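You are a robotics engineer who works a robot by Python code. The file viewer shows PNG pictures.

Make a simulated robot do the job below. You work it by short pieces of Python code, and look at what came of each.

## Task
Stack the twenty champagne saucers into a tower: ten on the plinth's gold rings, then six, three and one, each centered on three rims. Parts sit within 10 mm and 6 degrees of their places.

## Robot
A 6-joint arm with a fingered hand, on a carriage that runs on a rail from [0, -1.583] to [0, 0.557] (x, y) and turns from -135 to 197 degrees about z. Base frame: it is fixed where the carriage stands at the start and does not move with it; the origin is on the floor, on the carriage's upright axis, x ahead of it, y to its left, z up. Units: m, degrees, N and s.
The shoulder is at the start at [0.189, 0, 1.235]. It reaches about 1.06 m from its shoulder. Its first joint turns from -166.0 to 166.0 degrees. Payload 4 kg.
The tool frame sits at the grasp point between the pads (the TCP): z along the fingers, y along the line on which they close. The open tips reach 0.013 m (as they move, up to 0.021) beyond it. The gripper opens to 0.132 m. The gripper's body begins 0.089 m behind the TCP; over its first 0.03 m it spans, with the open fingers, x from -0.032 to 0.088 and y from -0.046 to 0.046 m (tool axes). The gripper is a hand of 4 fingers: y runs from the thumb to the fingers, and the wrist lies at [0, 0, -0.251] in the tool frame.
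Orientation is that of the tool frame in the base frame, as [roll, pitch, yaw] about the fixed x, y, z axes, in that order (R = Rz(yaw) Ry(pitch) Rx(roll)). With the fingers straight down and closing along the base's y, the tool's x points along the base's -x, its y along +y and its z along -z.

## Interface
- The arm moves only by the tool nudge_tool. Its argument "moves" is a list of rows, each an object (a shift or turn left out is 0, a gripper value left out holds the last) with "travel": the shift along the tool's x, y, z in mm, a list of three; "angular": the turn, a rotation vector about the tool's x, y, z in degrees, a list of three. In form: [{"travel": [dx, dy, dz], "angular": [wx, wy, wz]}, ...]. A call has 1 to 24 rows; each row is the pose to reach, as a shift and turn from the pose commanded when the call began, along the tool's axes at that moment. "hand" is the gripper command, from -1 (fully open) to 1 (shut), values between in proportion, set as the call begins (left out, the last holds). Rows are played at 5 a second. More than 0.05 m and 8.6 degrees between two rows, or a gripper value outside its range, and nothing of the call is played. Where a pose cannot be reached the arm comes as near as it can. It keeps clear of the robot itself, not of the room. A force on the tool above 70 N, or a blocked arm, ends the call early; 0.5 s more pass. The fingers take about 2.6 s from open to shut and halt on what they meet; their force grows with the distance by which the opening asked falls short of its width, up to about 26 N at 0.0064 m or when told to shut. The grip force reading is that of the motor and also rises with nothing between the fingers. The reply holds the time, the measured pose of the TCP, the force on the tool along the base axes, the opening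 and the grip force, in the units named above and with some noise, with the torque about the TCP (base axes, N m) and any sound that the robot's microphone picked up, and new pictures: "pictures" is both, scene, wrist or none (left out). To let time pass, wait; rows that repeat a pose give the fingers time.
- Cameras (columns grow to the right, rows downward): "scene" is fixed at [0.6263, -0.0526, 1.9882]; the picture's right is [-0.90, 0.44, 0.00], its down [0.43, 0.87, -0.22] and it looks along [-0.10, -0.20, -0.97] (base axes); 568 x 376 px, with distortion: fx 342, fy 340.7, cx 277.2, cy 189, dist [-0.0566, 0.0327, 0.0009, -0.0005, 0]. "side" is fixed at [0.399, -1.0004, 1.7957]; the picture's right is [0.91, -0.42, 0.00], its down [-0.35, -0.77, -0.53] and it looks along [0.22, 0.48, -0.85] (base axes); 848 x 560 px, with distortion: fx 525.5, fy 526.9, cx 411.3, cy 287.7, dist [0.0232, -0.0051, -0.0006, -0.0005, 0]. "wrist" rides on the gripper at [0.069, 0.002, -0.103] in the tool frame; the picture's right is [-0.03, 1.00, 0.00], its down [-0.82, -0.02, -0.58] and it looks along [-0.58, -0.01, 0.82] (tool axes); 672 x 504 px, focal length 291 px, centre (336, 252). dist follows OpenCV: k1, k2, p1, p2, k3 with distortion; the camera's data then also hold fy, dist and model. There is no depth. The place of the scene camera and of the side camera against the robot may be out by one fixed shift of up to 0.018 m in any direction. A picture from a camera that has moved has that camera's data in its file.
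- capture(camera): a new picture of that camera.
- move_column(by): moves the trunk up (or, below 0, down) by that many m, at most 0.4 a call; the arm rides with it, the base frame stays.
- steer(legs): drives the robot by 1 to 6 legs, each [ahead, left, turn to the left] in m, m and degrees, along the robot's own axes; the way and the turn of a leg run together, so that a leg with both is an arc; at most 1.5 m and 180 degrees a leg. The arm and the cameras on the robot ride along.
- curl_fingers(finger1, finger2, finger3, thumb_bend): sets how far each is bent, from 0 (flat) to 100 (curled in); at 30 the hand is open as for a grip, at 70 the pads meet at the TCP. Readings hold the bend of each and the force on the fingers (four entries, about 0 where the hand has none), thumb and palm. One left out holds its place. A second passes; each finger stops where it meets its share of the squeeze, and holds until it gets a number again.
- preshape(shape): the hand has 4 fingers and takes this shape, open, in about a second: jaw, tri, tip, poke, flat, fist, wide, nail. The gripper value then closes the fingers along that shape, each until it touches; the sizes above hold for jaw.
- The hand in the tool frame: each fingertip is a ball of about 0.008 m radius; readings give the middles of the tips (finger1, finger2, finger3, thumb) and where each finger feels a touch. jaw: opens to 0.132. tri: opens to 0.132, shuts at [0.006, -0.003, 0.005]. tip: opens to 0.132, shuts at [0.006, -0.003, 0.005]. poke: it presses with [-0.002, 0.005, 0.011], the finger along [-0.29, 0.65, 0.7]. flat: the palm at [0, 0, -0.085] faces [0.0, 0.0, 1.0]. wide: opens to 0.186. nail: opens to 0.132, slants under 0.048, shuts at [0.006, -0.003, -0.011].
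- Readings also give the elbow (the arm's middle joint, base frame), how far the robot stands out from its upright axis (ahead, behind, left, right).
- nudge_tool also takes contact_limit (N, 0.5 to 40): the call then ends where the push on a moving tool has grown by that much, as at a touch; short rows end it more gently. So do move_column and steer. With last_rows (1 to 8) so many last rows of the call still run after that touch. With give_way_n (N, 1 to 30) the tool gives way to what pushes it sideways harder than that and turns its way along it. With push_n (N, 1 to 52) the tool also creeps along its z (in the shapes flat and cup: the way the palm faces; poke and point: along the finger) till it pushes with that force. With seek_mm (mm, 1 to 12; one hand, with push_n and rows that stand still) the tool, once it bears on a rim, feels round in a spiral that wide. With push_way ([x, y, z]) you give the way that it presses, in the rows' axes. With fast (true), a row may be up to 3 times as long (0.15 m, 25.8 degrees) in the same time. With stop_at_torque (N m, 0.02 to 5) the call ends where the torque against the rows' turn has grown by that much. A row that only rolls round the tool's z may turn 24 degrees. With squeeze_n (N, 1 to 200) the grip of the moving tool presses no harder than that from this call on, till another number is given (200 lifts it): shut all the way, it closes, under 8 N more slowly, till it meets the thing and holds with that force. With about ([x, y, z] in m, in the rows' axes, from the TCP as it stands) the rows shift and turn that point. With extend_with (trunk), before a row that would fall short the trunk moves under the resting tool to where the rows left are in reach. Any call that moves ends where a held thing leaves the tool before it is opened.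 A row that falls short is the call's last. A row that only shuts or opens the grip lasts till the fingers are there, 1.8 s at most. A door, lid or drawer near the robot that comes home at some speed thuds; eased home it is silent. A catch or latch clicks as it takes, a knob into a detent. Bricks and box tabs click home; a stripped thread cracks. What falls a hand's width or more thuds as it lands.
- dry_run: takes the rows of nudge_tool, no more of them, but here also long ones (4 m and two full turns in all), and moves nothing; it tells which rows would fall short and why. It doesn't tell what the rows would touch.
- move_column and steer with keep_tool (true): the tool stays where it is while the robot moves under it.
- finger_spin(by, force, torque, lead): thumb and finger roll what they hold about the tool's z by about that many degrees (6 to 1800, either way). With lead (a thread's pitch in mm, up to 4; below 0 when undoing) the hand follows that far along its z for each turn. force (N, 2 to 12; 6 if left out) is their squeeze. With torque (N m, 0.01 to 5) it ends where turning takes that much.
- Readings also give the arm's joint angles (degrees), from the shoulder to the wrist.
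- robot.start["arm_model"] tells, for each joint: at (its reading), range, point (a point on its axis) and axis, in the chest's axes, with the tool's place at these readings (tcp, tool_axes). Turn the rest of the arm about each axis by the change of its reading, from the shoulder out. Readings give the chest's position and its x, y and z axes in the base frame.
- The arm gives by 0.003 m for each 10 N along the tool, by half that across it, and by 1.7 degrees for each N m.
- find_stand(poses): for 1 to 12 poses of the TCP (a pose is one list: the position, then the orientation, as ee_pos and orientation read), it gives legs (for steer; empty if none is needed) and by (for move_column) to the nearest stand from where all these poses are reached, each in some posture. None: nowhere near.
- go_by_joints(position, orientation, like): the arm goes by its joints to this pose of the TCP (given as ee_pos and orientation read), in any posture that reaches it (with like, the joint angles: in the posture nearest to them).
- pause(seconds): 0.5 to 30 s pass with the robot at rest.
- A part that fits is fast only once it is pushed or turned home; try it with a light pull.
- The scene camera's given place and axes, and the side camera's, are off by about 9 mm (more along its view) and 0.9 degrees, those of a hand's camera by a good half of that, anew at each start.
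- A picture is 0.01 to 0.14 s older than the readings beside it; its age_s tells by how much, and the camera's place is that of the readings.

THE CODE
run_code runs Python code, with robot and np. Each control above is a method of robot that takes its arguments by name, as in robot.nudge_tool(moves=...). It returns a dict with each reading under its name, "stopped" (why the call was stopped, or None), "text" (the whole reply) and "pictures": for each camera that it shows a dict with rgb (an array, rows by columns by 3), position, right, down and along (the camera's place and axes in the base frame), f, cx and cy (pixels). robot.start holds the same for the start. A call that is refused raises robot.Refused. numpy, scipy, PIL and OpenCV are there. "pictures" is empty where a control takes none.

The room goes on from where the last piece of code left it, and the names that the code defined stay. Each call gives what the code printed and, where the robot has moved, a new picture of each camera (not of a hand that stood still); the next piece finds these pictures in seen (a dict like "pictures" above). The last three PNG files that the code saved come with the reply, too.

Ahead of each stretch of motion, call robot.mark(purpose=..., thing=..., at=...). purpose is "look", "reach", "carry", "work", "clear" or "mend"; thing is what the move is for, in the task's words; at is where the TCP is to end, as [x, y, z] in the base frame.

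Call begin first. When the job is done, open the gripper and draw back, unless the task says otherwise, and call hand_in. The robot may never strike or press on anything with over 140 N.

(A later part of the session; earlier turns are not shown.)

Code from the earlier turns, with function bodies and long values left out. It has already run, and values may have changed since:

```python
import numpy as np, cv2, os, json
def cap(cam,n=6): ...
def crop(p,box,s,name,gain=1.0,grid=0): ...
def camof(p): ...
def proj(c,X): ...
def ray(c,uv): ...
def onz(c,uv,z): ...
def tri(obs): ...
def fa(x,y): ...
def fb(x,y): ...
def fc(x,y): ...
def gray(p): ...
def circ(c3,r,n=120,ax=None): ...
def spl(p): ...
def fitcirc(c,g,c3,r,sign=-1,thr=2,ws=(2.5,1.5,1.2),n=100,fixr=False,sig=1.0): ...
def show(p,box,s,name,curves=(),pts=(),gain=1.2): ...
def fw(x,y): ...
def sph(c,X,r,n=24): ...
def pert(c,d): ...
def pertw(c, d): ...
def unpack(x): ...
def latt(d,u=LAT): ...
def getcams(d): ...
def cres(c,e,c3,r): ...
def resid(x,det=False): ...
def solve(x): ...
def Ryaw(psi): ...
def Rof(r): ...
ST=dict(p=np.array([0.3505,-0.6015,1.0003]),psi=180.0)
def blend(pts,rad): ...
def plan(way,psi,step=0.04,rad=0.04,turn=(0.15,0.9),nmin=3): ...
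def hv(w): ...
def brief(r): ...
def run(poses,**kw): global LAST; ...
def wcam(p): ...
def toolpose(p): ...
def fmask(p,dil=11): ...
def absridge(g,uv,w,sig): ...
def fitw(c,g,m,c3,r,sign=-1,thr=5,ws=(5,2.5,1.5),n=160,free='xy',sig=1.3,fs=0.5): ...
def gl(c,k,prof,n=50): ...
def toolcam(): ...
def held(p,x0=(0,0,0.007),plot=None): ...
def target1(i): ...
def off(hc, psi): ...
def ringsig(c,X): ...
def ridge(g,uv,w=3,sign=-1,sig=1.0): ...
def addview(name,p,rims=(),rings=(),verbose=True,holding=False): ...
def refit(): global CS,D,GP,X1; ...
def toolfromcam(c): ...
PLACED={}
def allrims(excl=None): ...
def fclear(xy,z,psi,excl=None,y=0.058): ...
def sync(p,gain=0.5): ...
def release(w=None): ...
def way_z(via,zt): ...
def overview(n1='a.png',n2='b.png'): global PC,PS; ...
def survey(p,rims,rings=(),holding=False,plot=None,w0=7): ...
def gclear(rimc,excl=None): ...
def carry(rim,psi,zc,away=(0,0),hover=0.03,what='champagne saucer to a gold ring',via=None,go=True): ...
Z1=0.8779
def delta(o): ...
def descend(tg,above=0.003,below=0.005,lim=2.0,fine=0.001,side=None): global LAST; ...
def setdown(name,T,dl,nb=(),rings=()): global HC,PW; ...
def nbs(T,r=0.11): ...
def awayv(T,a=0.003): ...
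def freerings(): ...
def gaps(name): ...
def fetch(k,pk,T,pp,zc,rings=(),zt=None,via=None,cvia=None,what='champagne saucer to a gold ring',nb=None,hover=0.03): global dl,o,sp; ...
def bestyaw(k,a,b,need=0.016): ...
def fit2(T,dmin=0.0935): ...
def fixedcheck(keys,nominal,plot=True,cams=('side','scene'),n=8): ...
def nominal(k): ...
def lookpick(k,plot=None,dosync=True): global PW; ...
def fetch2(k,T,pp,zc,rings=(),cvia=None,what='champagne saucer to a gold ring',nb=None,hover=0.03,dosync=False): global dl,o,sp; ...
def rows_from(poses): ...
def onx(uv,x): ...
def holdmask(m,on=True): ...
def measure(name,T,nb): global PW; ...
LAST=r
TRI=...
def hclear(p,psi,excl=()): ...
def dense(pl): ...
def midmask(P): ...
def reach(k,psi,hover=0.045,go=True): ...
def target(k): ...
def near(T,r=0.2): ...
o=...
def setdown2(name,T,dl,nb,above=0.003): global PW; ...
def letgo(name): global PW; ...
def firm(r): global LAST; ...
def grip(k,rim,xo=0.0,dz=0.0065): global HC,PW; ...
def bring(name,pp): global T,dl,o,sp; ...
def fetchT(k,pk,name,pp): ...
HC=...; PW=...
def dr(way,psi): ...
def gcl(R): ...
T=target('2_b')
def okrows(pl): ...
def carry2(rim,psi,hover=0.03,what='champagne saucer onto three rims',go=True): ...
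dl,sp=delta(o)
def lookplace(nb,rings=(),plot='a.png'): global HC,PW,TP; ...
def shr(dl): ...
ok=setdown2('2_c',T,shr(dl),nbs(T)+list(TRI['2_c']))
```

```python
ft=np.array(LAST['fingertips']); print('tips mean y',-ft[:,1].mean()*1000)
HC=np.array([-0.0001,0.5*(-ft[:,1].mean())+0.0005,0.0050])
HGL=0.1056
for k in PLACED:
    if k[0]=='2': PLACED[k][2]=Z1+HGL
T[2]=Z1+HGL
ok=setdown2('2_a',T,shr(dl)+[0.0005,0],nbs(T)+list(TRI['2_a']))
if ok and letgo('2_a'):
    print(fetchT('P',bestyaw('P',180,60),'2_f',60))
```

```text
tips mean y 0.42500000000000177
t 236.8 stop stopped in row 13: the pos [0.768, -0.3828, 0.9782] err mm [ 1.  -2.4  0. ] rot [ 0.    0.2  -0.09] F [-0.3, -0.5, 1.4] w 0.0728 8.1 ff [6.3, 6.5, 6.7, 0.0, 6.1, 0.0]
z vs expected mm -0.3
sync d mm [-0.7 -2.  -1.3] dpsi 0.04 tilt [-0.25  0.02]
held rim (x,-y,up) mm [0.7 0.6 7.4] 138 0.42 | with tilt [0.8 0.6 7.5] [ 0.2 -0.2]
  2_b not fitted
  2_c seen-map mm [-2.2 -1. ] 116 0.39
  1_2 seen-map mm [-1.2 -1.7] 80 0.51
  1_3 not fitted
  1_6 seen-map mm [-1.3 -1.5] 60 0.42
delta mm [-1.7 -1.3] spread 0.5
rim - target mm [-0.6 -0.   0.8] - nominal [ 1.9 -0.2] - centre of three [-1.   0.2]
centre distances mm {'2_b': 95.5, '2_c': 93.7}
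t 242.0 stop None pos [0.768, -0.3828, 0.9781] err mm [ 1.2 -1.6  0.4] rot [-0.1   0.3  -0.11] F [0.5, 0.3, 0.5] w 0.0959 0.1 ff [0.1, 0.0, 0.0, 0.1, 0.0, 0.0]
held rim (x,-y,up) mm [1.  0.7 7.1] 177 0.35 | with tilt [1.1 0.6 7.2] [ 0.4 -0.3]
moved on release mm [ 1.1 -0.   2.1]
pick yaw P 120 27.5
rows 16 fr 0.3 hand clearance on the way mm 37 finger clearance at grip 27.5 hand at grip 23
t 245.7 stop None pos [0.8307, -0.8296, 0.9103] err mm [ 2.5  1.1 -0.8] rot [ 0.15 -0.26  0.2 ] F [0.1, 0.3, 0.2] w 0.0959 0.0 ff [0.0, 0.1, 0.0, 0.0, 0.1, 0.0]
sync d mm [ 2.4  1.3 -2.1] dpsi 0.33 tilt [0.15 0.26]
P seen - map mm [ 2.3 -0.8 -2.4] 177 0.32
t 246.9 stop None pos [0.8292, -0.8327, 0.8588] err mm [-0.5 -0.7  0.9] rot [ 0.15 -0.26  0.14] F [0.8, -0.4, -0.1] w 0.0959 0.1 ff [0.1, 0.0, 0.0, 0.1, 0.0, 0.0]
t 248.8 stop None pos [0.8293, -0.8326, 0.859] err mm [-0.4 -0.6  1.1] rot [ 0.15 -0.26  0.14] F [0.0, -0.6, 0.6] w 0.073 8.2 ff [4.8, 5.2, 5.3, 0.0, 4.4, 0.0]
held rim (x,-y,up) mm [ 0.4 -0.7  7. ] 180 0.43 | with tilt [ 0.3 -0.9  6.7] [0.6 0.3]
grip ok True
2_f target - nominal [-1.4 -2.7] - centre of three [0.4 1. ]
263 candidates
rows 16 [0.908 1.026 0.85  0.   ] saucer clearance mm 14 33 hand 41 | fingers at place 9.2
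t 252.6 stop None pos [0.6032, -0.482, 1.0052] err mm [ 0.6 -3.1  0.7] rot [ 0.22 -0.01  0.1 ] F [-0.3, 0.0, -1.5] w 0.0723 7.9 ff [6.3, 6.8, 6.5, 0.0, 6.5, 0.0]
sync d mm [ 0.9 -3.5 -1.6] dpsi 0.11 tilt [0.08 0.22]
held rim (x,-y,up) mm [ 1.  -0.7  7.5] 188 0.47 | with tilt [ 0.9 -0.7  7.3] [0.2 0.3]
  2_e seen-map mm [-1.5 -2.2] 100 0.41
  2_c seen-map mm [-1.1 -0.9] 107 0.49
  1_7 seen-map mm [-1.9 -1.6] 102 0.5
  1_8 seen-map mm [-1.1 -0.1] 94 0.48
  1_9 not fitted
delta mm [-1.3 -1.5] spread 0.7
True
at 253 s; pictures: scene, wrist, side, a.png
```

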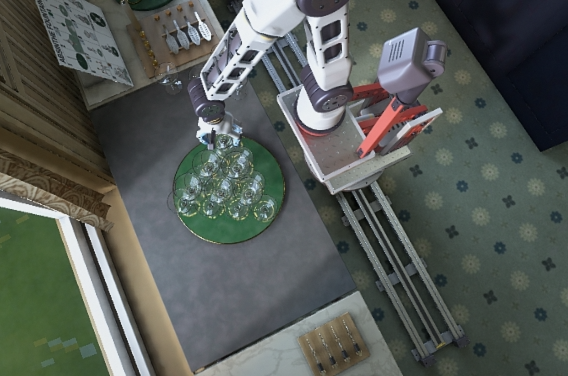

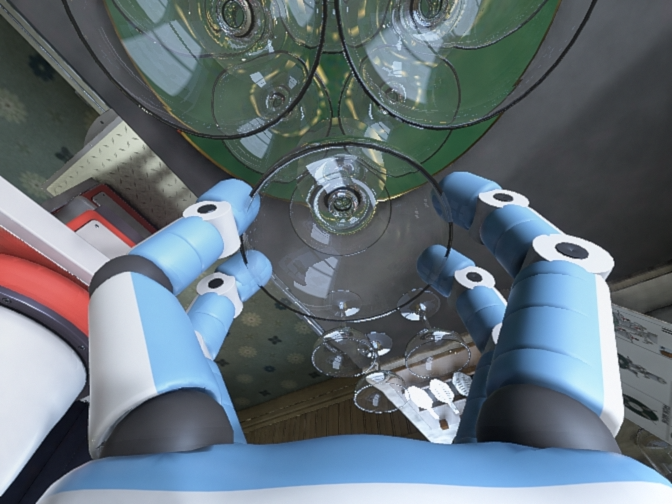

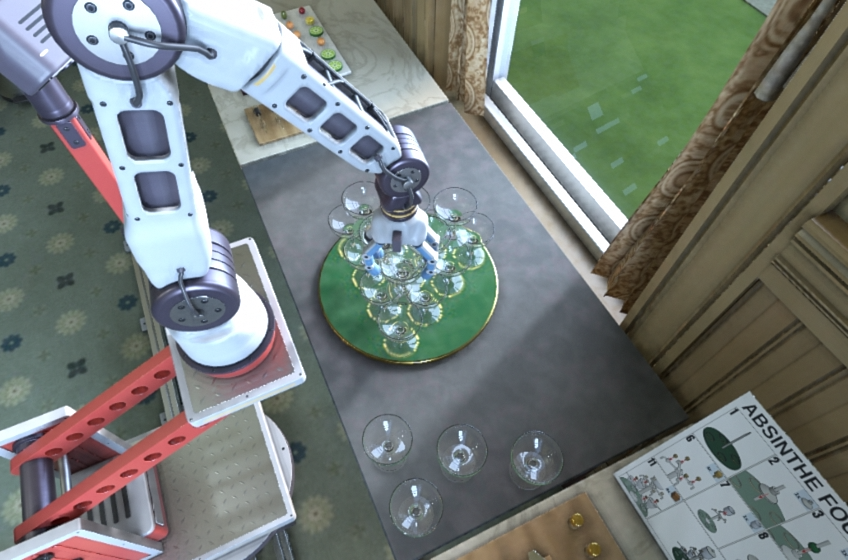

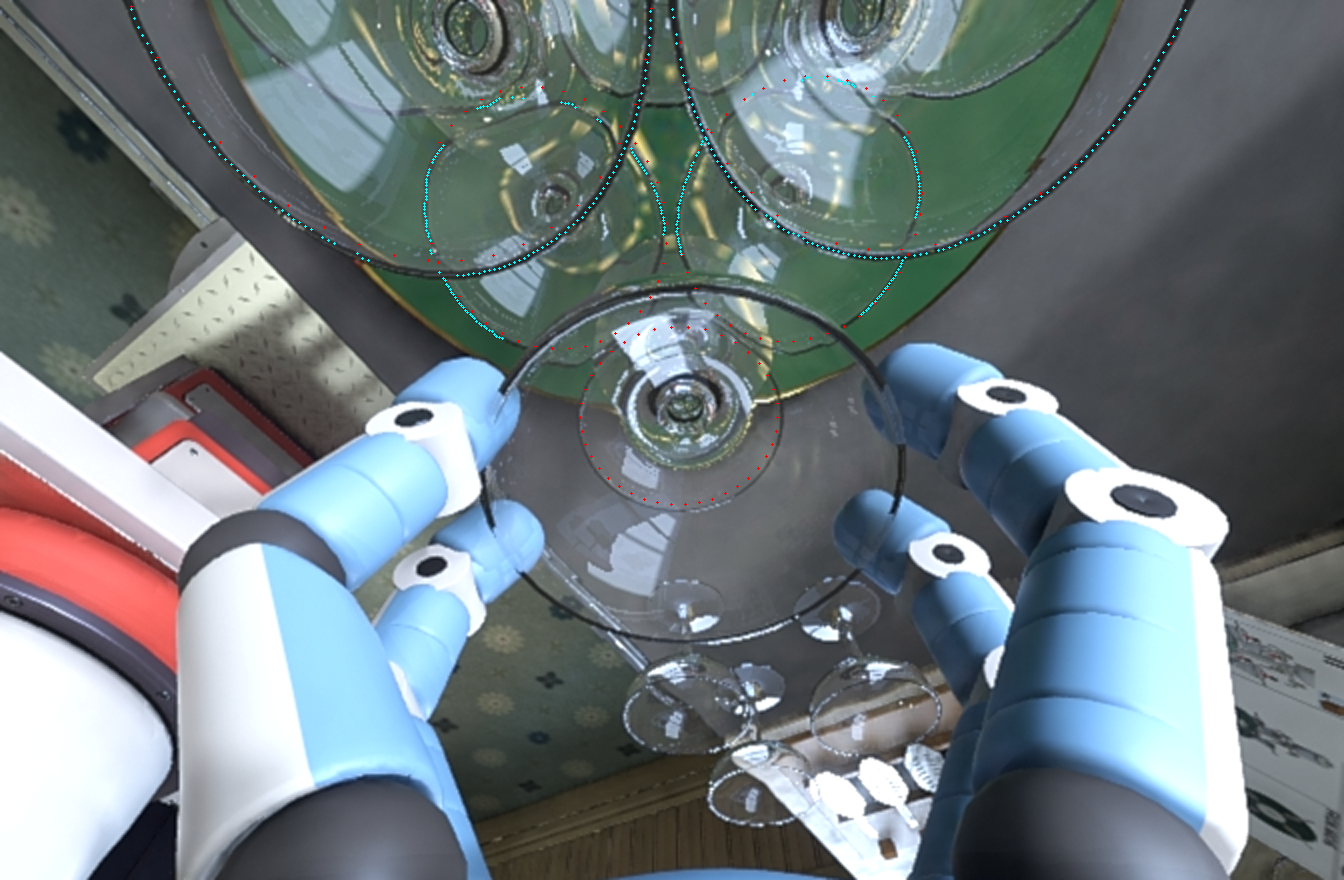

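```python
PLACED['2_a'][0]+=0.0008
ok=setdown2('2_f',T,shr(dl),nbs(T)+list(TRI['2_f']))
if ok and letgo('2_f'):
    reach('S',bestyaw('S',60,120))
    RS=lookpick('S')
    res=fixedcheck([k for k in PLACED if k[0]=='2'],nominal)
```

```text
t 255.9 stop stopped in row 14: the pos [0.6031, -0.4775, 0.976] err mm [0.4 0.2 0. ] rot [ 0.22 -0.01  0.17] F [0.8, 0.9, 0.0] w 0.0723 7.9 ff [6.2, 7.2, 6.6, 0.0, 6.9, 0.0]
z vs expected mm 0.0
sync d mm [0.3 1.9 0.5] dpsi 0.22 tilt [0.1  0.14]
held rim (x,-y,up) mm [ 1.  -0.6  7.7] 187 0.42 | with tilt [ 1.  -0.7  7.6] [0.2 0.1]
  2_e seen-map mm [-1.5  0.1] 88 0.53
  2_c seen-map mm [-0.3  1.2] 102 0.42
  1_7 seen-map mm [-1.6  0.3] 71 0.51
  1_8 seen-map mm [-0.7  1.2] 88 0.58
  1_9 not fitted
delta mm [-1.   0.7] spread 0.7
rim - target mm [0.  0.3 0.7] - nominal [-1.4 -2.4] - centre of three [0.5 1.3]
centre distances mm {'2_e': 94.9, '2_c': 94.1}
t 257.7 stop None pos [0.6032, -0.4775, 0.976] err mm [ 0.4 -0.6 -0.2] rot [0.27 0.07 0.08] F [-0.2, -0.5, 0.8] w 0.1002 0.1 ff [0.0, 0.0, 0.0, 0.0, 0.0, 0.0]
held rim (x,-y,up) mm [ 0.9 -0.6  7.7] 226 0.39 | with tilt [ 0.9 -0.6  7.6] [0.2 0.1]
moved on release mm [-0.1  0.1  0.2]
pick yaw S 90 17.2
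rows 15 fr 0.3 hand clearance on the way mm 35 finger clearance at grip 17.2 hand at grip 15
t 261.0 stop None pos [0.6857, -0.8678, 0.9097] err mm [-2.6 -2.3 -1.4] rot [ 0.   0.1 -0.4] F [1.0, 0.1, 0.2] w 0.1005 0.0 ff [0.0, 0.1, 0.1, 0.0, 0.1, 0.0]
sync d mm [-3.6 -0.5 -0.6] dpsi -0.34 tilt [-0.07  0.08]
S seen - map mm [-2.2  0.9 -0.3] 169 0.4
side 2_a seen-nominal [0.7 0.1] map-nominal [ 1.6 -0.1] 69 0.24
side 2_f seen-nominal [-3.3 -2.5] map-nominal [-1.5 -2.4] 25 0.28
scene 2_d seen-nominal [-1.   2.8] map-nominal [-1.   2.3] 104 0.42
scene 2_b seen-nominal [-1.   3.5] map-nominal [-0.6  2.7] 106 0.31
scene 2_e seen-nominal [-1.1  0.4] map-nominal [-0.5  0.6] 105 0.28
scene 2_c seen-nominal [-0.7  1.6] map-nominal [-0.6  0.5] 114 0.29
scene 2_a seen-nominal [1.9 0.3] map-nominal [ 1.6 -0.1] 109 0.37
scene 2_f seen-nominal [-1.5 -1.5] map-nominal [-1.5 -2.4] 112 0.28
at 261 s; pictures: scene, wrist, side, side_c.png, scene_c.png
```

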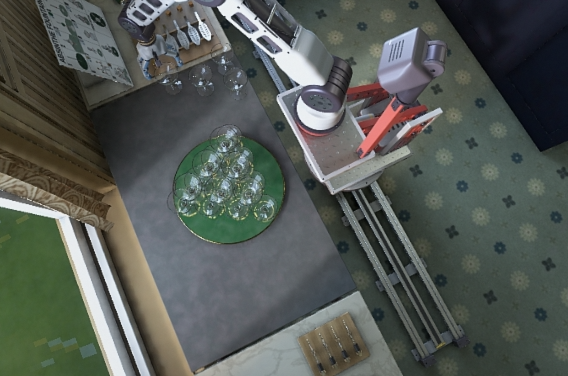

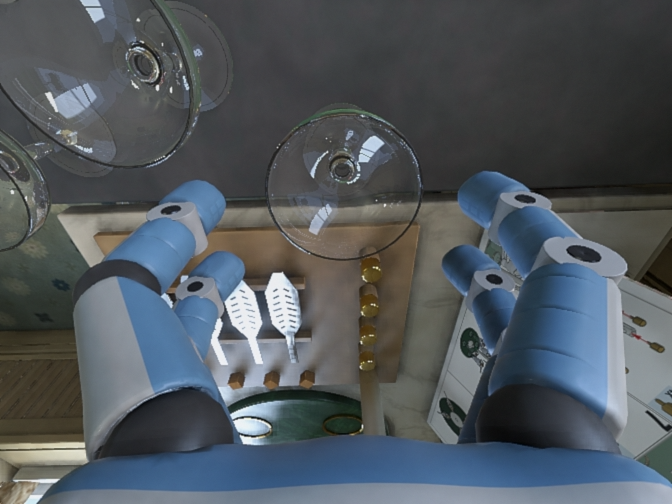

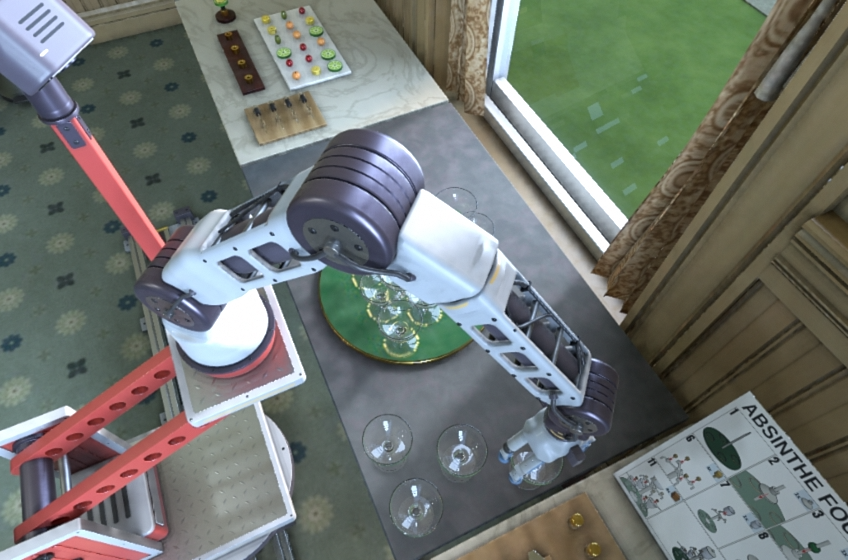

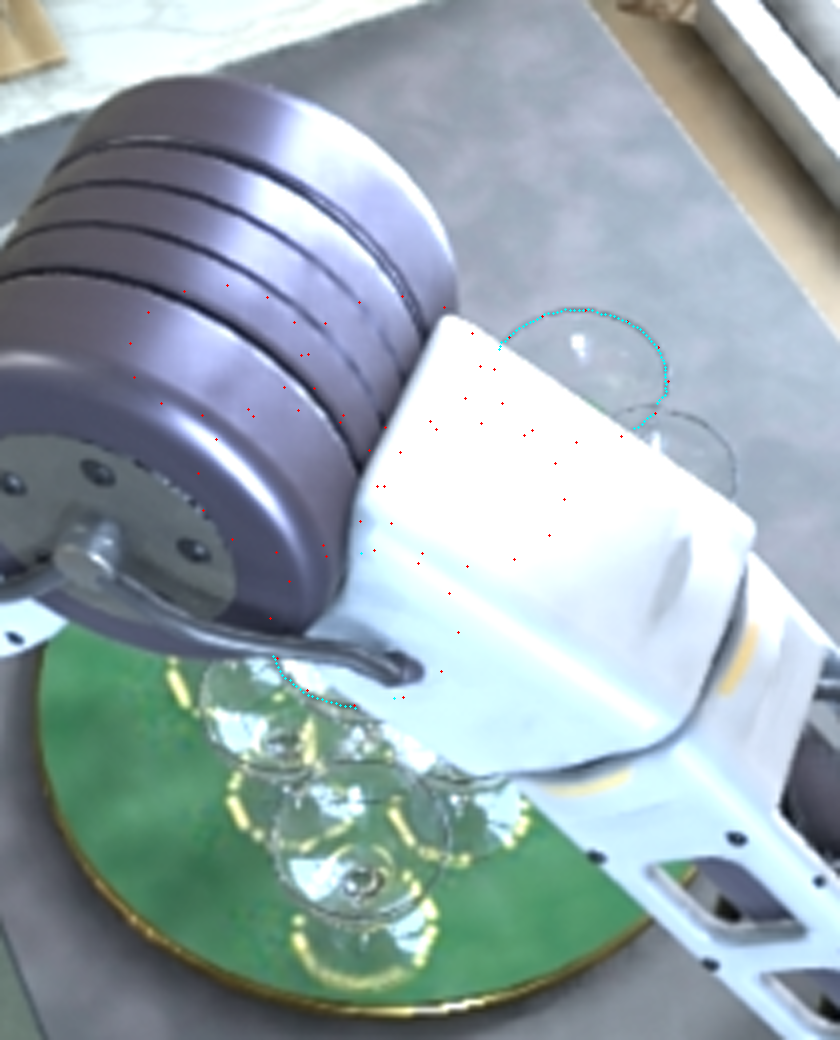

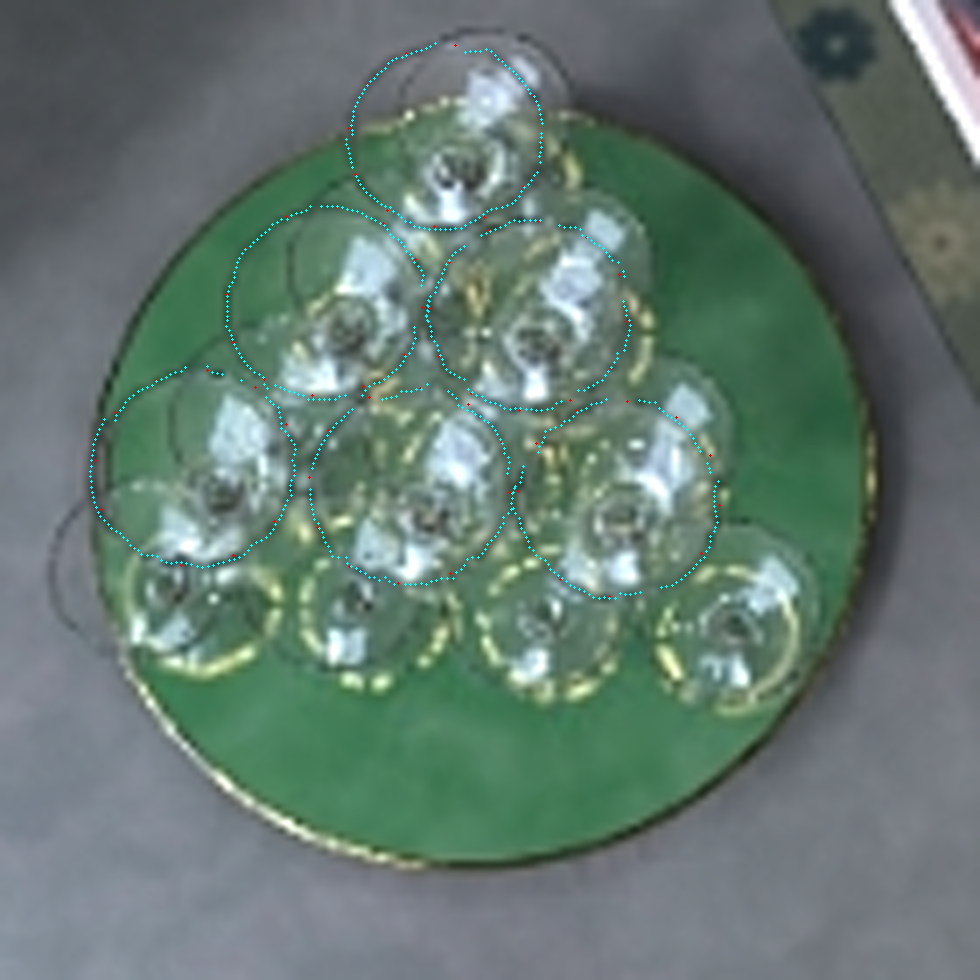

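```python
if RS is not None and grip('S',RS):
    print(bring('3_h',105))
```

```text
t 262.2 stop None pos [0.689, -0.8641, 0.8618] err mm [1.6 0.3 2.3] rot [ 0.    0.1  -0.23] F [0.4, -1.1, 0.4] w 0.1005 0.1 ff [0.0, 0.0, 0.0, 0.1, 0.0, 0.0]
t 264.1 stop None pos [0.6889, -0.864, 0.8617] err mm [1.5 0.4 2.2] rot [ 0.    0.1  -0.23] F [-0.2, 0.6, 0.4] w 0.0747 7.3 ff [7.0, 5.7, 6.7, 0.1, 5.7, 0.0]
held rim (x,-y,up) mm [-1.3  1.5  5.1] 170 0.42 | with tilt [-1.3  1.6  4.9] [-0.3  0.2]
grip ok True
3_h target - nominal [-0.6  1.3] - centre of three [ 0.1 -0.5]
231 candidates
rows 20 [ 0.91   1.126  0.55  -0.04 ] saucer clearance mm 21 35 hand 38 | fingers at place 1000
t 268.8 stop None pos [0.6334, -0.3311, 1.1047] err mm [0.2 1.6 0.7] rot [ 0.22 -0.04  0.1 ] F [0.0, -0.3, -1.9] w 0.0741 8.1 ff [7.3, 5.9, 6.7, 0.0, 6.3, 0.0]
sync d mm [-2.7  2.2 -0.8] dpsi 0.07 tilt [0.22 0.17]
held rim (x,-y,up) mm [-1.5  1.7  5.1] 166 0.39 | with tilt [-1.6  1.7  4.9] [-0.2  0.2]
  2_b seen-map mm [-3.8  0.1] 87 0.28
  2_d seen-map mm [-3.1 -0.2] 169 0.5
  2_e not fitted
delta mm [-3.3 -0.1] spread 0.4
True
at 269 s; pictures: scene, wrist, side, a.png
```

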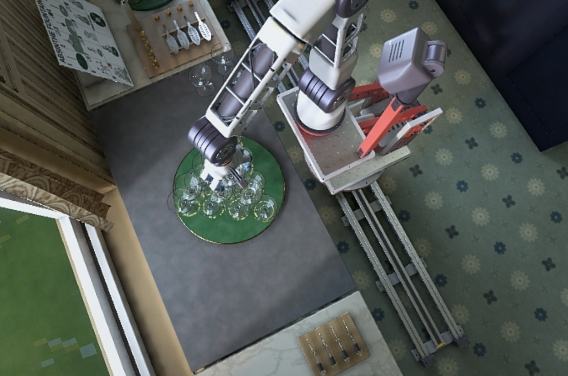

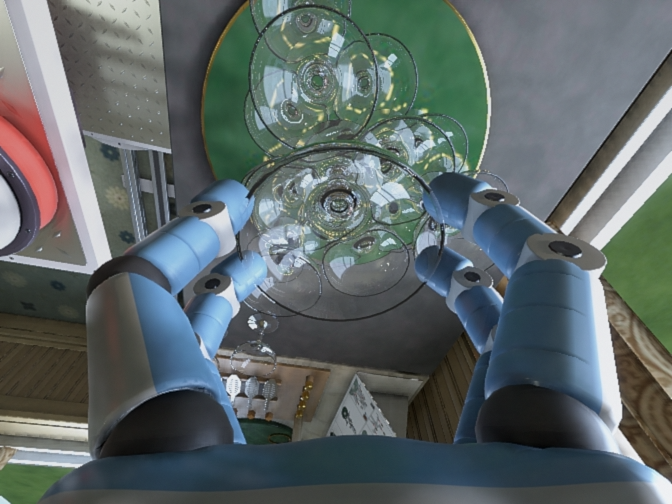

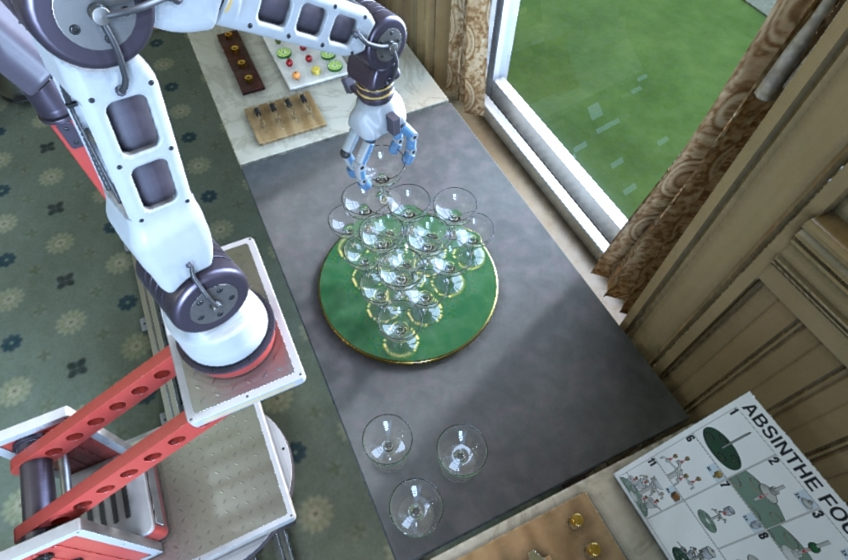

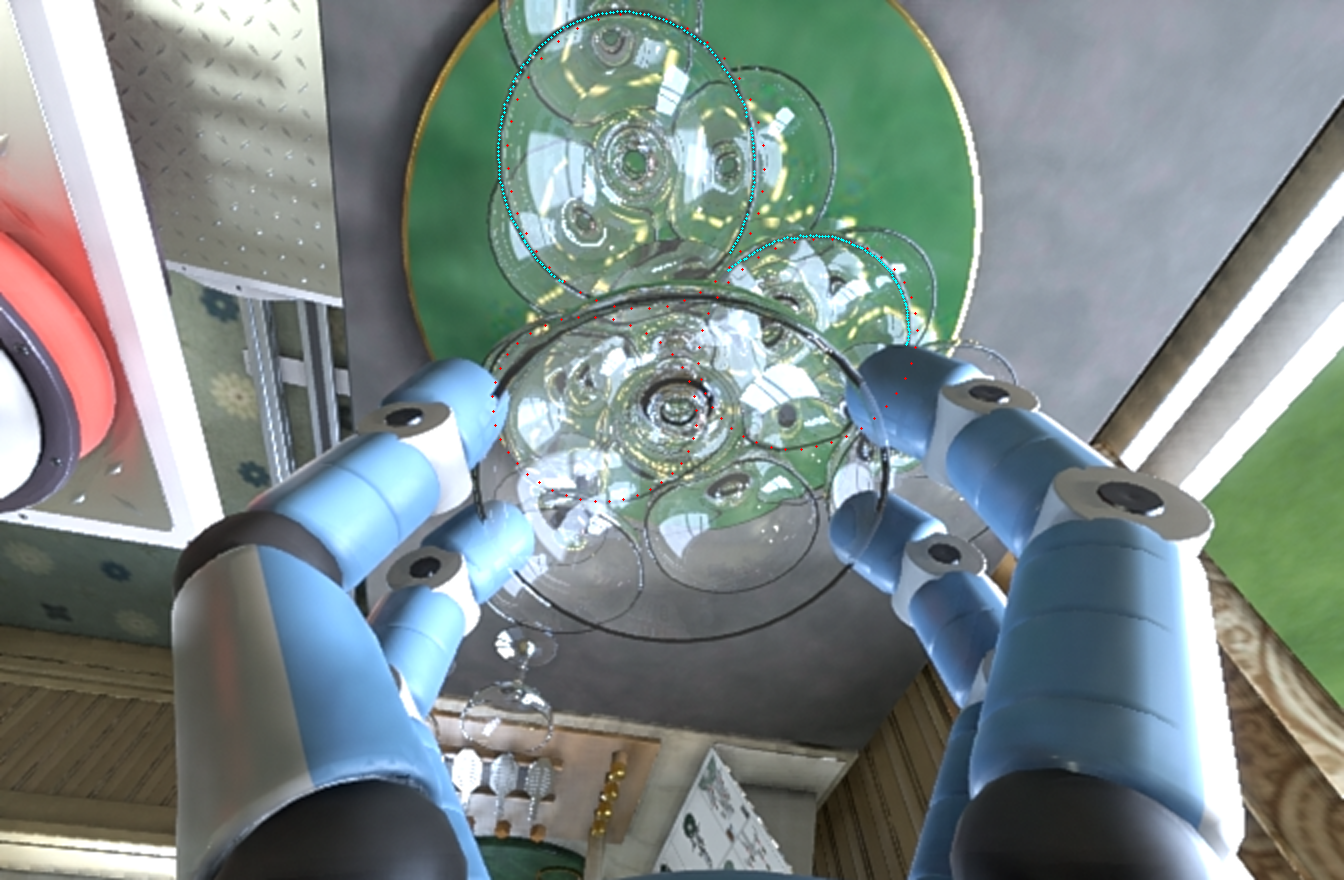

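```python
ok=setdown2('3_h',T,shr(dl),list(TRI['3_h']))
if ok and letgo('3_h'):
    print(fetchT('R',bestyaw('R',105,150),'3_g',150))
```

```text
t 271.7 stop stopped in row 12: the pos [0.6347, -0.3336, 1.0833] err mm [ 3.8 -1.   0. ] rot [0.19 0.05 0.08] F [-0.2, -0.3, 0.5] w 0.074 7.5 ff [7.6, 6.0, 6.8, 0.0, 6.1, 0.1]
z vs expected mm -0.7
sync d mm [ 1.6 -0.7  0.9] dpsi 0.09 tilt [0.01 0.27]
held rim (x,-y,up) mm [-1.5  1.6  5.2] 169 0.41 | with tilt [-1.6  1.7  5. ] [-0.2  0.3]
  2_b seen-map mm [-2.5 -0.6] 80 0.31
  2_d seen-map mm [-2.6 -0.5] 151 0.42
  2_e not fitted
delta mm [-2.6 -0.6] spread 0.1
rim - target mm [ 1.9 -0.2  0.3] - nominal [1.3 1.1] - centre of three [ 2.  -0.8]
centre distances mm {}
t 273.3 stop None pos [0.6346, -0.3336, 1.0832] err mm [ 3.  -0.8 -0.5] rot [ 0.22 -0.04  0.04] F [0.7, 0.4, 0.2] w 0.0977 0.1 ff [0.1, 0.0, 0.0, 0.1, 0.0, 0.0]
held rim (x,-y,up) mm [-1.3  1.2  5.3] 213 0.35 | with tilt [-1.3  1.2  5.1] [-0.1  0.2]
moved on release mm [ 0.3 -0.5  0.2]
pick yaw R 155 16.5
rows 17 fr 0.3 hand clearance on the way mm 35 finger clearance at grip 16.5 hand at grip 15
t 277.1 stop None pos [0.5755, -0.799, 0.9122] err mm [0.5 0.6 1.1] rot [-0.04 -0.09  0.1 ] F [0.7, 0.1, 0.6] w 0.0977 0.1 ff [0.1, 0.1, 0.0, 0.0, 0.0, 0.0]
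sync d mm [-0.   0.5 -0.3] dpsi 0.25 tilt [ 0.03 -0.04]
R seen - map mm [-0.9 -1.6 -1.9] 185 0.35
t 278.4 stop None pos [0.5744, -0.8034, 0.8572] err mm [ 0.3 -2.  -0.6] rot [-0.13 -0.05 -0.13] F [0.4, -0.3, 0.1] w 0.0977 0.0 ff [0.0, 0.1, 0.1, 0.1, 0.1, 0.1]
t 280.4 stop None pos [0.5743, -0.8032, 0.8567] err mm [ 0.2 -1.8 -1.1] rot [-0.13 -0.05 -0.13] F [-0.2, 0.5, -0.7] w 0.0745 7.9 ff [6.5, 6.4, 6.3, 0.0, 6.1, 0.1]
held rim (x,-y,up) mm [0.6 2.1 8.3] 184 0.43 | with tilt [0.5 2.2 8.1] [-0.4  0.4]
grip ok True
3_g target - nominal [ 2.3 -0.5] - centre of three [ 2.2 -1.6]
280 candidates
rows 17 [ 0.908  1.131  0.7   -0.04 ] saucer clearance mm 13 37 hand 51 | fingers at place 32.5
t 284.2 stop None pos [0.7232, -0.3821, 1.11] err mm [4.4 0.  1.2] rot [ 0.04 -0.14 -0.3 ] F [-0.3, 0.5, -1.7] w 0.0744 8.2 ff [6.5, 6.6, 6.5, 0.1, 6.4, 0.1]
sync d mm [ 2.9  0.1 -0. ] dpsi -0.26 tilt [0.11 0.07]
held rim (x,-y,up) mm [0.9 2.3 8.8] 166 0.4 | with tilt [0.8 2.3 8.5] [0.1 0.5]
  3_h seen-map mm [-2.6 -0.3] 79 0.48
  2_a not fitted
  2_b seen-map mm [-2.2 -0.1] 106 0.35
  2_c seen-map mm [-0.9 -0. ] 119 0.34
delta mm [-2.6 -0.3] spread 0.0
True
at 284 s; pictures: scene, wrist, side, a.png
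```

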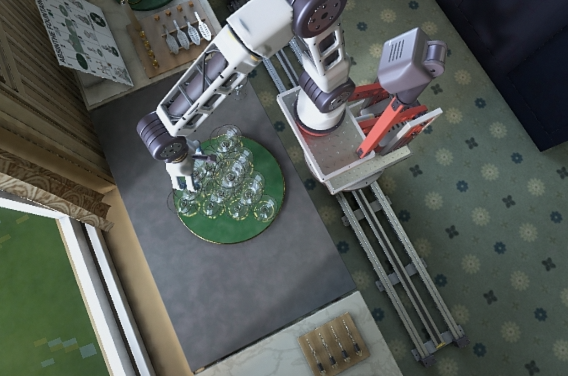

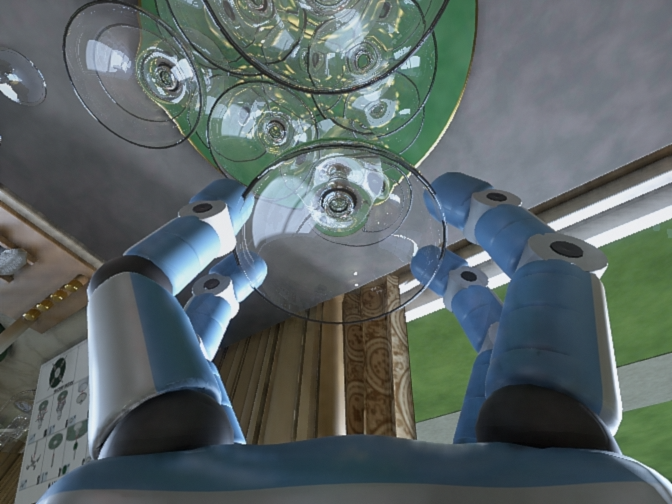

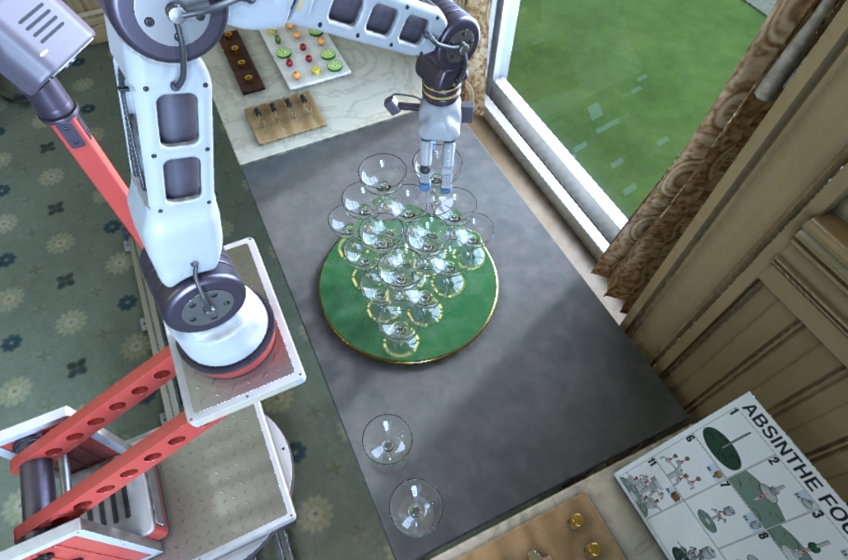

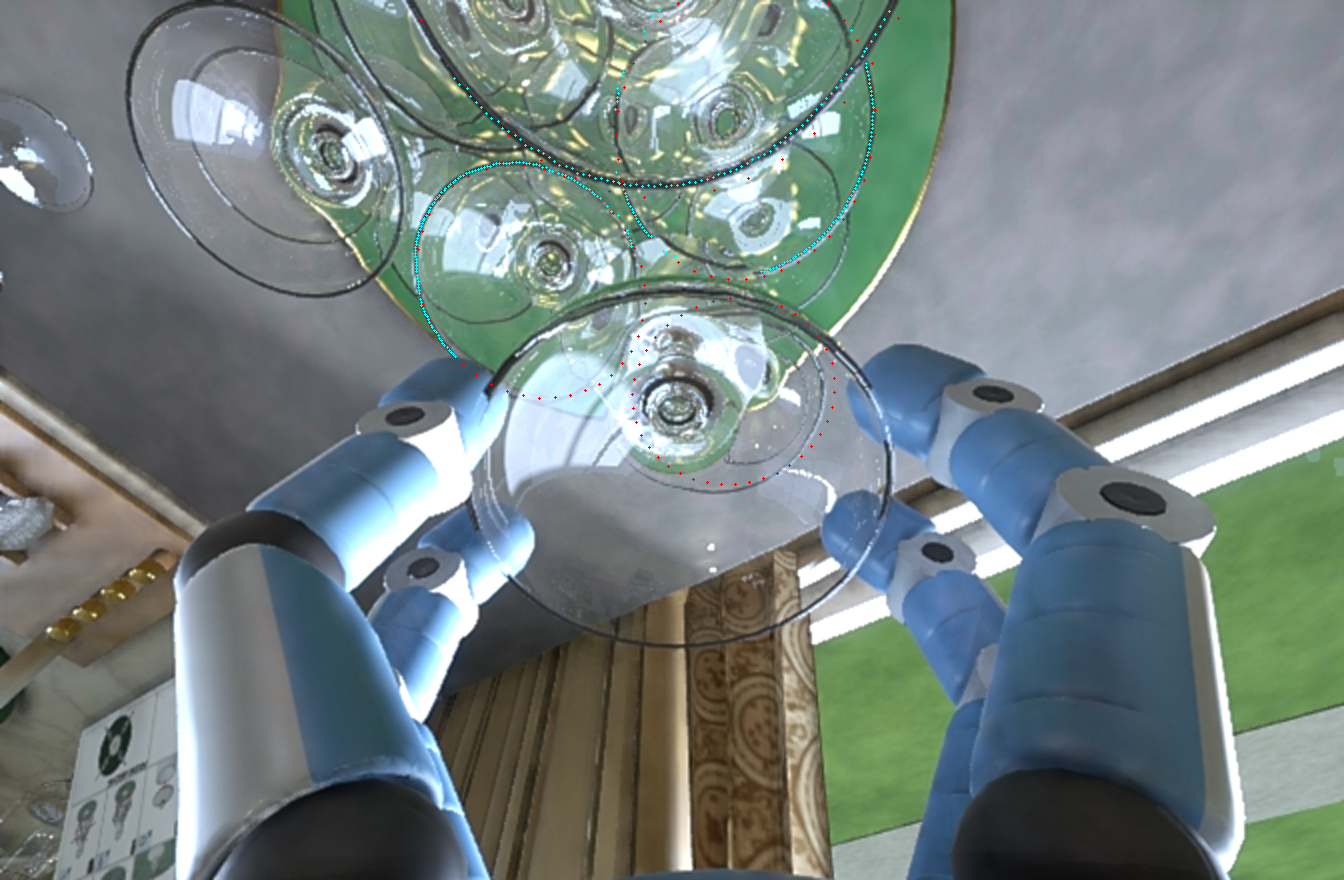

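```python
dl,sp=delta(o)
ok=setdown2('3_g',T,dl,nbs(T)+list(TRI['3_g']))
if ok and letgo('3_g'):
    print(fetchT('Q',bestyaw('Q',150,60),'3_i',60))
```

```text
delta mm [-1.8 -0.2] spread 0.9
t 287.2 stop stopped in row 13: the pos [0.7167, -0.3822, 1.0808] err mm [ 1.9 -1.5  0. ] rot [ 0.04 -0.14 -0.22] F [0.4, 0.2, 0.0] w 0.0743 7.3 ff [6.7, 6.7, 6.7, 0.0, 6.2, 0.0]
z vs expected mm 0.5
sync d mm [ 1.3 -1.  -0.2] dpsi -0.26 tilt [0.08 0.08]
held rim (x,-y,up) mm [0.7 2.3 8.7] 169 0.42 | with tilt [0.7 2.3 8.6] [-0.1  0.2]
  3_h seen-map mm [-1.  -0.2] 42 0.56
  2_a not fitted
  2_b seen-map mm [-1.5 -0.8] 81 0.33
  2_c seen-map mm [-0.8 -0.7] 82 0.33
delta mm [-1.2 -0.6] spread 0.4
rim - target mm [ 0.9 -0.6  0.2] - nominal [ 3.2 -1.2] - centre of three [ 3.1 -2.2]
centre distances mm {'3_h': 94.6}
t 288.8 stop None pos [0.7166, -0.3822, 1.0809] err mm [ 1.3 -1.1  0.2] rot [ 0.12 -0.19 -0.12] F [0.4, 0.6, -0.4] w 0.0995 0.0 ff [0.0, 0.0, 0.1, 0.0, 0.1, 0.0]
held rim (x,-y,up) mm [0.5 1.7 8.4] 211 0.45 | with tilt [0.5 1.7 8.3] [0.2 0.1]
moved on release mm [-0.4 -0.6 -0.4]
pick yaw Q 105 45.7
rows 16 fr 0.3 hand clearance on the way mm 30 finger clearance at grip 45.7 hand at grip 47
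t 292.4 stop None pos [0.4643, -0.7305, 0.9117] err mm [ 1.4 -2.4  0.6] rot [ 0.05 -0.19 -0.2 ] F [0.0, 0.0, -0.4] w 0.0995 0.1 ff [0.0, 0.1, 0.1, 0.0, 0.1, 0.1]
sync d mm [ 1.3 -1.   0.5] dpsi -0.04 tilt [0.14 0.05]
Q seen - map mm [-0.1  0.4 -0.8] 184 0.38
t 293.5 stop None pos [0.4636, -0.7259, 0.8597] err mm [1.2 1.5 1.1] rot [ 0.05 -0.19 -0.18] F [0.1, 0.3, 0.5] w 0.0995 0.0 ff [0.0, 0.1, 0.0, 0.0, 0.1, 0.0]
t 295.6 stop None pos [0.4635, -0.7258, 0.8596] err mm [1.1 1.6 1. ] rot [ 0.05 -0.19 -0.18] F [0.0, 0.7, -1.0] w 0.0732 8.0 ff [7.1, 6.0, 6.8, 0.0, 5.7, 0.0]
held rim (x,-y,up) mm [-2.1  1.5  5.9] 187 0.43 | with tilt [-2.3  1.5  5.5] [-0.1  0.4]
grip ok True
3_i target - nominal [-0.7 -0.8] - centre of three [ 0.2 -0.4]
293 candidates
rows 16 [0.909 1.133 0.55  0.   ] saucer clearance mm 12 32 hand 42 | fingers at place 5.7
t 299.2 stop None pos [0.6345, -0.4298, 1.1114] err mm [1.6 0.1 0.2] rot [ 0.05  0.09 -0.2 ] F [0.5, -0.4, -1.1] w 0.0729 8.3 ff [7.3, 5.9, 6.8, 0.0, 5.5, 0.0]
sync d mm [ 1.2 -0.7 -0.9] dpsi -0.19 tilt [-0.05  0.05]
held rim (x,-y,up) mm [-2.3  1.6  5.9] 181 0.4 | with tilt [-2.1  1.6  6.3] [-0.1 -0.4]
  3_h seen-map mm [-1.8  0.4] 111 0.44
  3_g seen-map mm [-1.5  0.8] 113 0.41
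  2_c seen-map mm [-1.2  0.2] 93 0.4
  2_e seen-map mm [-2.  -1.3] 92 0.4
  2_f not fitted
delta mm [-1.6  0.6] spread 0.2
True
at 299 s; pictures: scene, wrist, side, a.png
```

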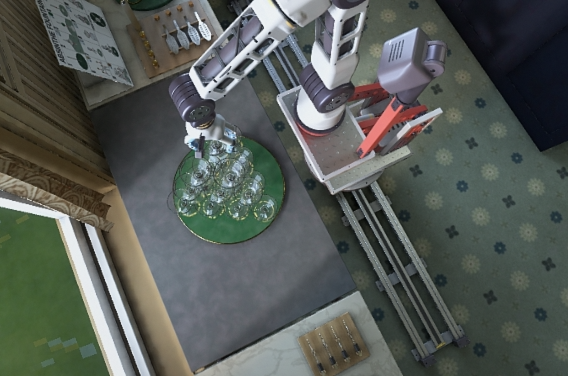

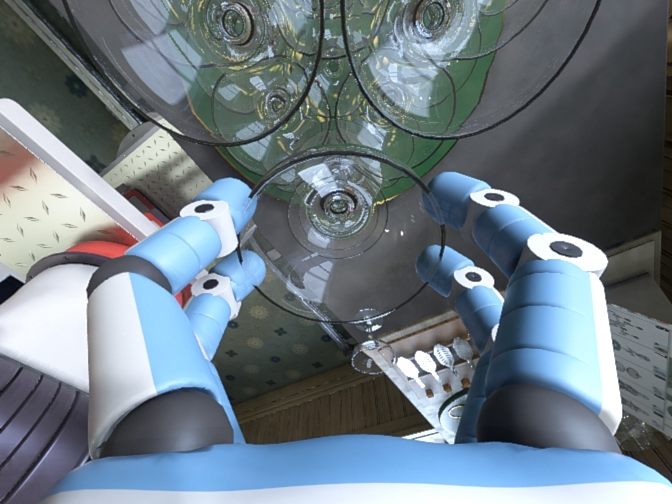

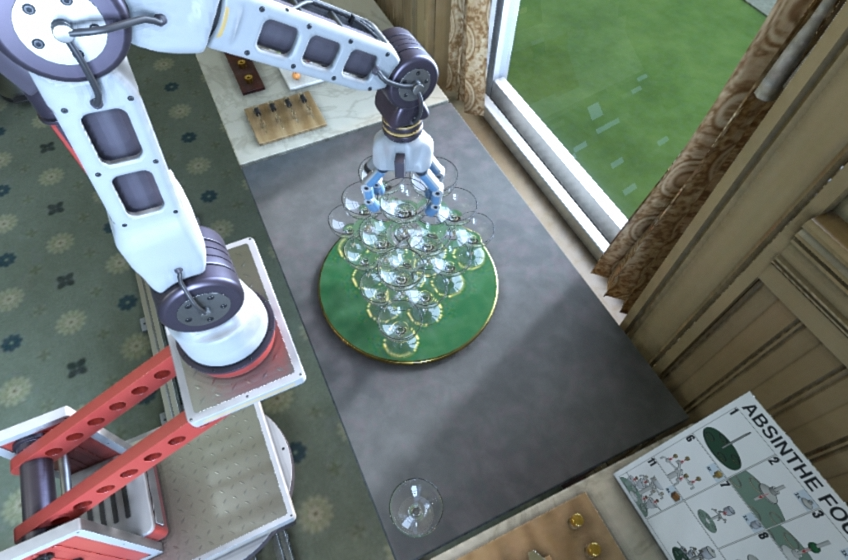

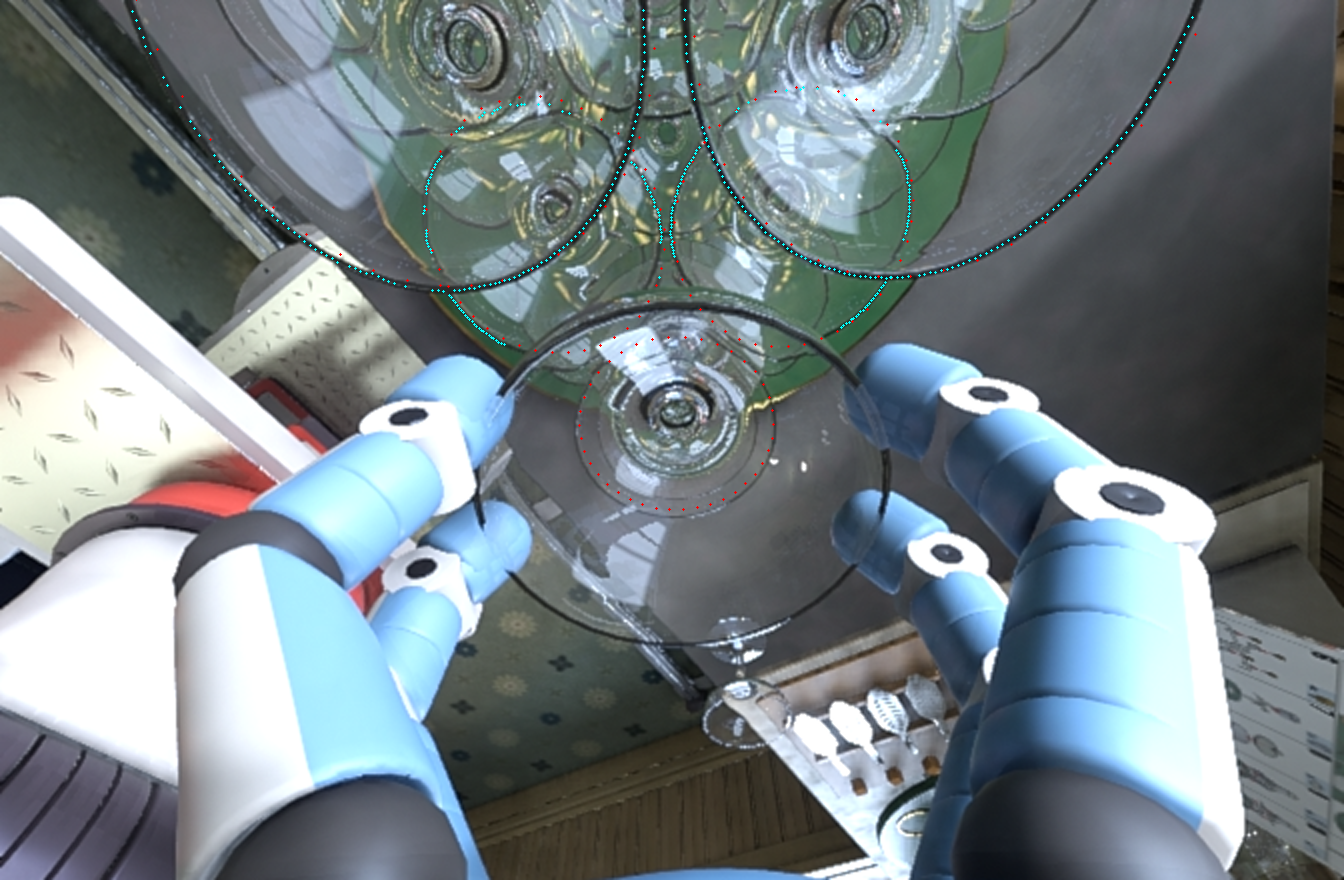

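```python
T[:2]+=[-0.0003,-0.0006]
ok=setdown2('3_i',T,np.array([-0.0016,0.0003]),nbs(T)+list(TRI['3_i']))
if ok and letgo('3_i'):
    reach('T',70)
    RT=lookpick('T')
    res=fixedcheck([k for k in PLACED if k[0]=='3'],nominal,plot=False)
    if RT is not None and grip('T',RT):
        print(bring('4_t',70))
```

```text
t 302.2 stop stopped in row 13: the pos [0.6334, -0.428, 1.0833] err mm [ 0.7 -0.4  0. ] rot [ 0.09 -0.05 -0.14] F [-0.5, 0.3, -0.1] w 0.0729 8.0 ff [7.4, 6.0, 7.0, 0.1, 5.7, 0.1]
z vs expected mm 0.1
sync d mm [-0.2 -0.4 -0.2] dpsi -0.1 tilt [-0.01  0.14]
held rim (x,-y,up) mm [-2.2  1.6  6.2] 184 0.38 | with tilt [-2.1  1.6  6.4] [-0.  -0.4]
  3_h seen-map mm [-2.   0.4] 106 0.44
  3_g seen-map mm [-1.3  0.7] 98 0.35
  2_c seen-map mm [-1.2  0. ] 91 0.42
  2_e seen-map mm [-1.8 -0.5] 83 0.47
  2_f not fitted
delta mm [-1.6  0.2] spread 0.7
rim - target mm [-0.2 -0.2  0.1] - nominal [-1.2 -1.5] - centre of three [-0.3 -1.1]
centre distances mm {'3_h': 95.0, '3_g': 96.6}
t 303.8 stop None pos [0.6334, -0.428, 1.0833] err mm [ 0.8 -0.3  0.1] rot [ 0.09 -0.05 -0.1 ] F [0.5, -0.4, -0.6] w 0.1008 0.1 ff [0.1, 0.1, 0.0, 0.0, 0.0, 0.0]
held rim (x,-y,up) mm [-1.2  1.5  6.3] 234 0.41 | with tilt [-1.2  1.5  6.3] [0.1 0.1]
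moved on release mm [ 1.1 -0.1  0.4]
rows 17 fr 0.3 hand clearance on the way mm 35 finger clearance at grip 276.1 hand at grip 220
t 307.6 stop None pos [0.4634, -0.8533, 0.9137] err mm [ 1.4 -1.9  2.6] rot [ 0.1   0.28 -0.1 ] F [0.0, -0.2, 0.7] w 0.1009 0.1 ff [0.0, 0.0, 0.1, 0.0, 0.1, 0.0]
sync d mm [0.9 0.6 1.1] dpsi 0.07 tilt [-0.14  0.15]
T seen - map mm [-0.5  1.9 -0.6] 164 0.32
side 3_h seen-nominal [0.1 2.1] map-nominal [1.7 1.5] 114 0.24
side 3_g seen-nominal [2.5 0.4] map-nominal [ 3.8 -0.9] 110 0.22
side 3_i seen-nominal [-2.1 -0.5] map-nominal [-0.6 -0.7] 112 0.3
scene 3_h seen-nominal [1.5 2.8] map-nominal [1.7 1.5] 119 0.3
scene 3_g seen-nominal [4.  1.1] map-nominal [ 3.8 -0.9] 105 0.37
scene 3_i seen-nominal [-0.5  0.3] map-nominal [-0.6 -0.7] 116 0.26
t 308.9 stop None pos [0.4619, -0.8497, 0.8582] err mm [ 0.8  0.1 -0.4] rot [ 0.1   0.28 -0.14] F [0.5, 0.2, 1.0] w 0.1009 0.2 ff [0.0, 0.1, 0.0, 0.0, 0.0, 0.0]
t 311.1 stop None pos [0.4617, -0.85, 0.8578] err mm [ 0.6 -0.2 -0.8] rot [ 0.1   0.28 -0.14] F [0.7, -0.3, -0.1] w 0.0741 8.1 ff [5.8, 6.0, 5.5, 0.1, 6.0, 0.0]
held rim (x,-y,up) mm [-0.3  0.7  8.2] 164 0.41 | with tilt [-0.2  0.8  8.3] [ 0.  -0.2]
grip ok True
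4_t target - nominal [ 0.7 -0. ] - centre of three [-1.  0.]
300 candidates
rows 20 [0.909 1.229 0.7   0.   ] saucer clearance mm 21 28 hand 114 | fingers at place 1000
t 315.5 stop None pos [0.6593, -0.3813, 1.2069] err mm [-1.4  0.4  0.4] rot [ 0.01  0.32 -0.1 ] F [0.9, -0.3, -1.8] w 0.0726 7.9 ff [6.4, 6.6, 5.7, 0.0, 6.1, 0.0]
sync d mm [-2.2  0.6 -0.1] dpsi -0.12 tilt [-0.18 -0.02]
held rim (x,-y,up) mm [-0.6  0.4  8.1] 188 0.43 | with tilt [-0.6  0.4  8. ] [-0.   0.2]
  3_g seen-map mm [-2.1  0.5] 133 0.32
  3_h seen-map mm [-2.8  0.2] 167 0.31
  3_i not fitted
delta mm [-2.5  0.4] spread 0.4
True
at 316 s; pictures: scene, wrist, side, a.png
```

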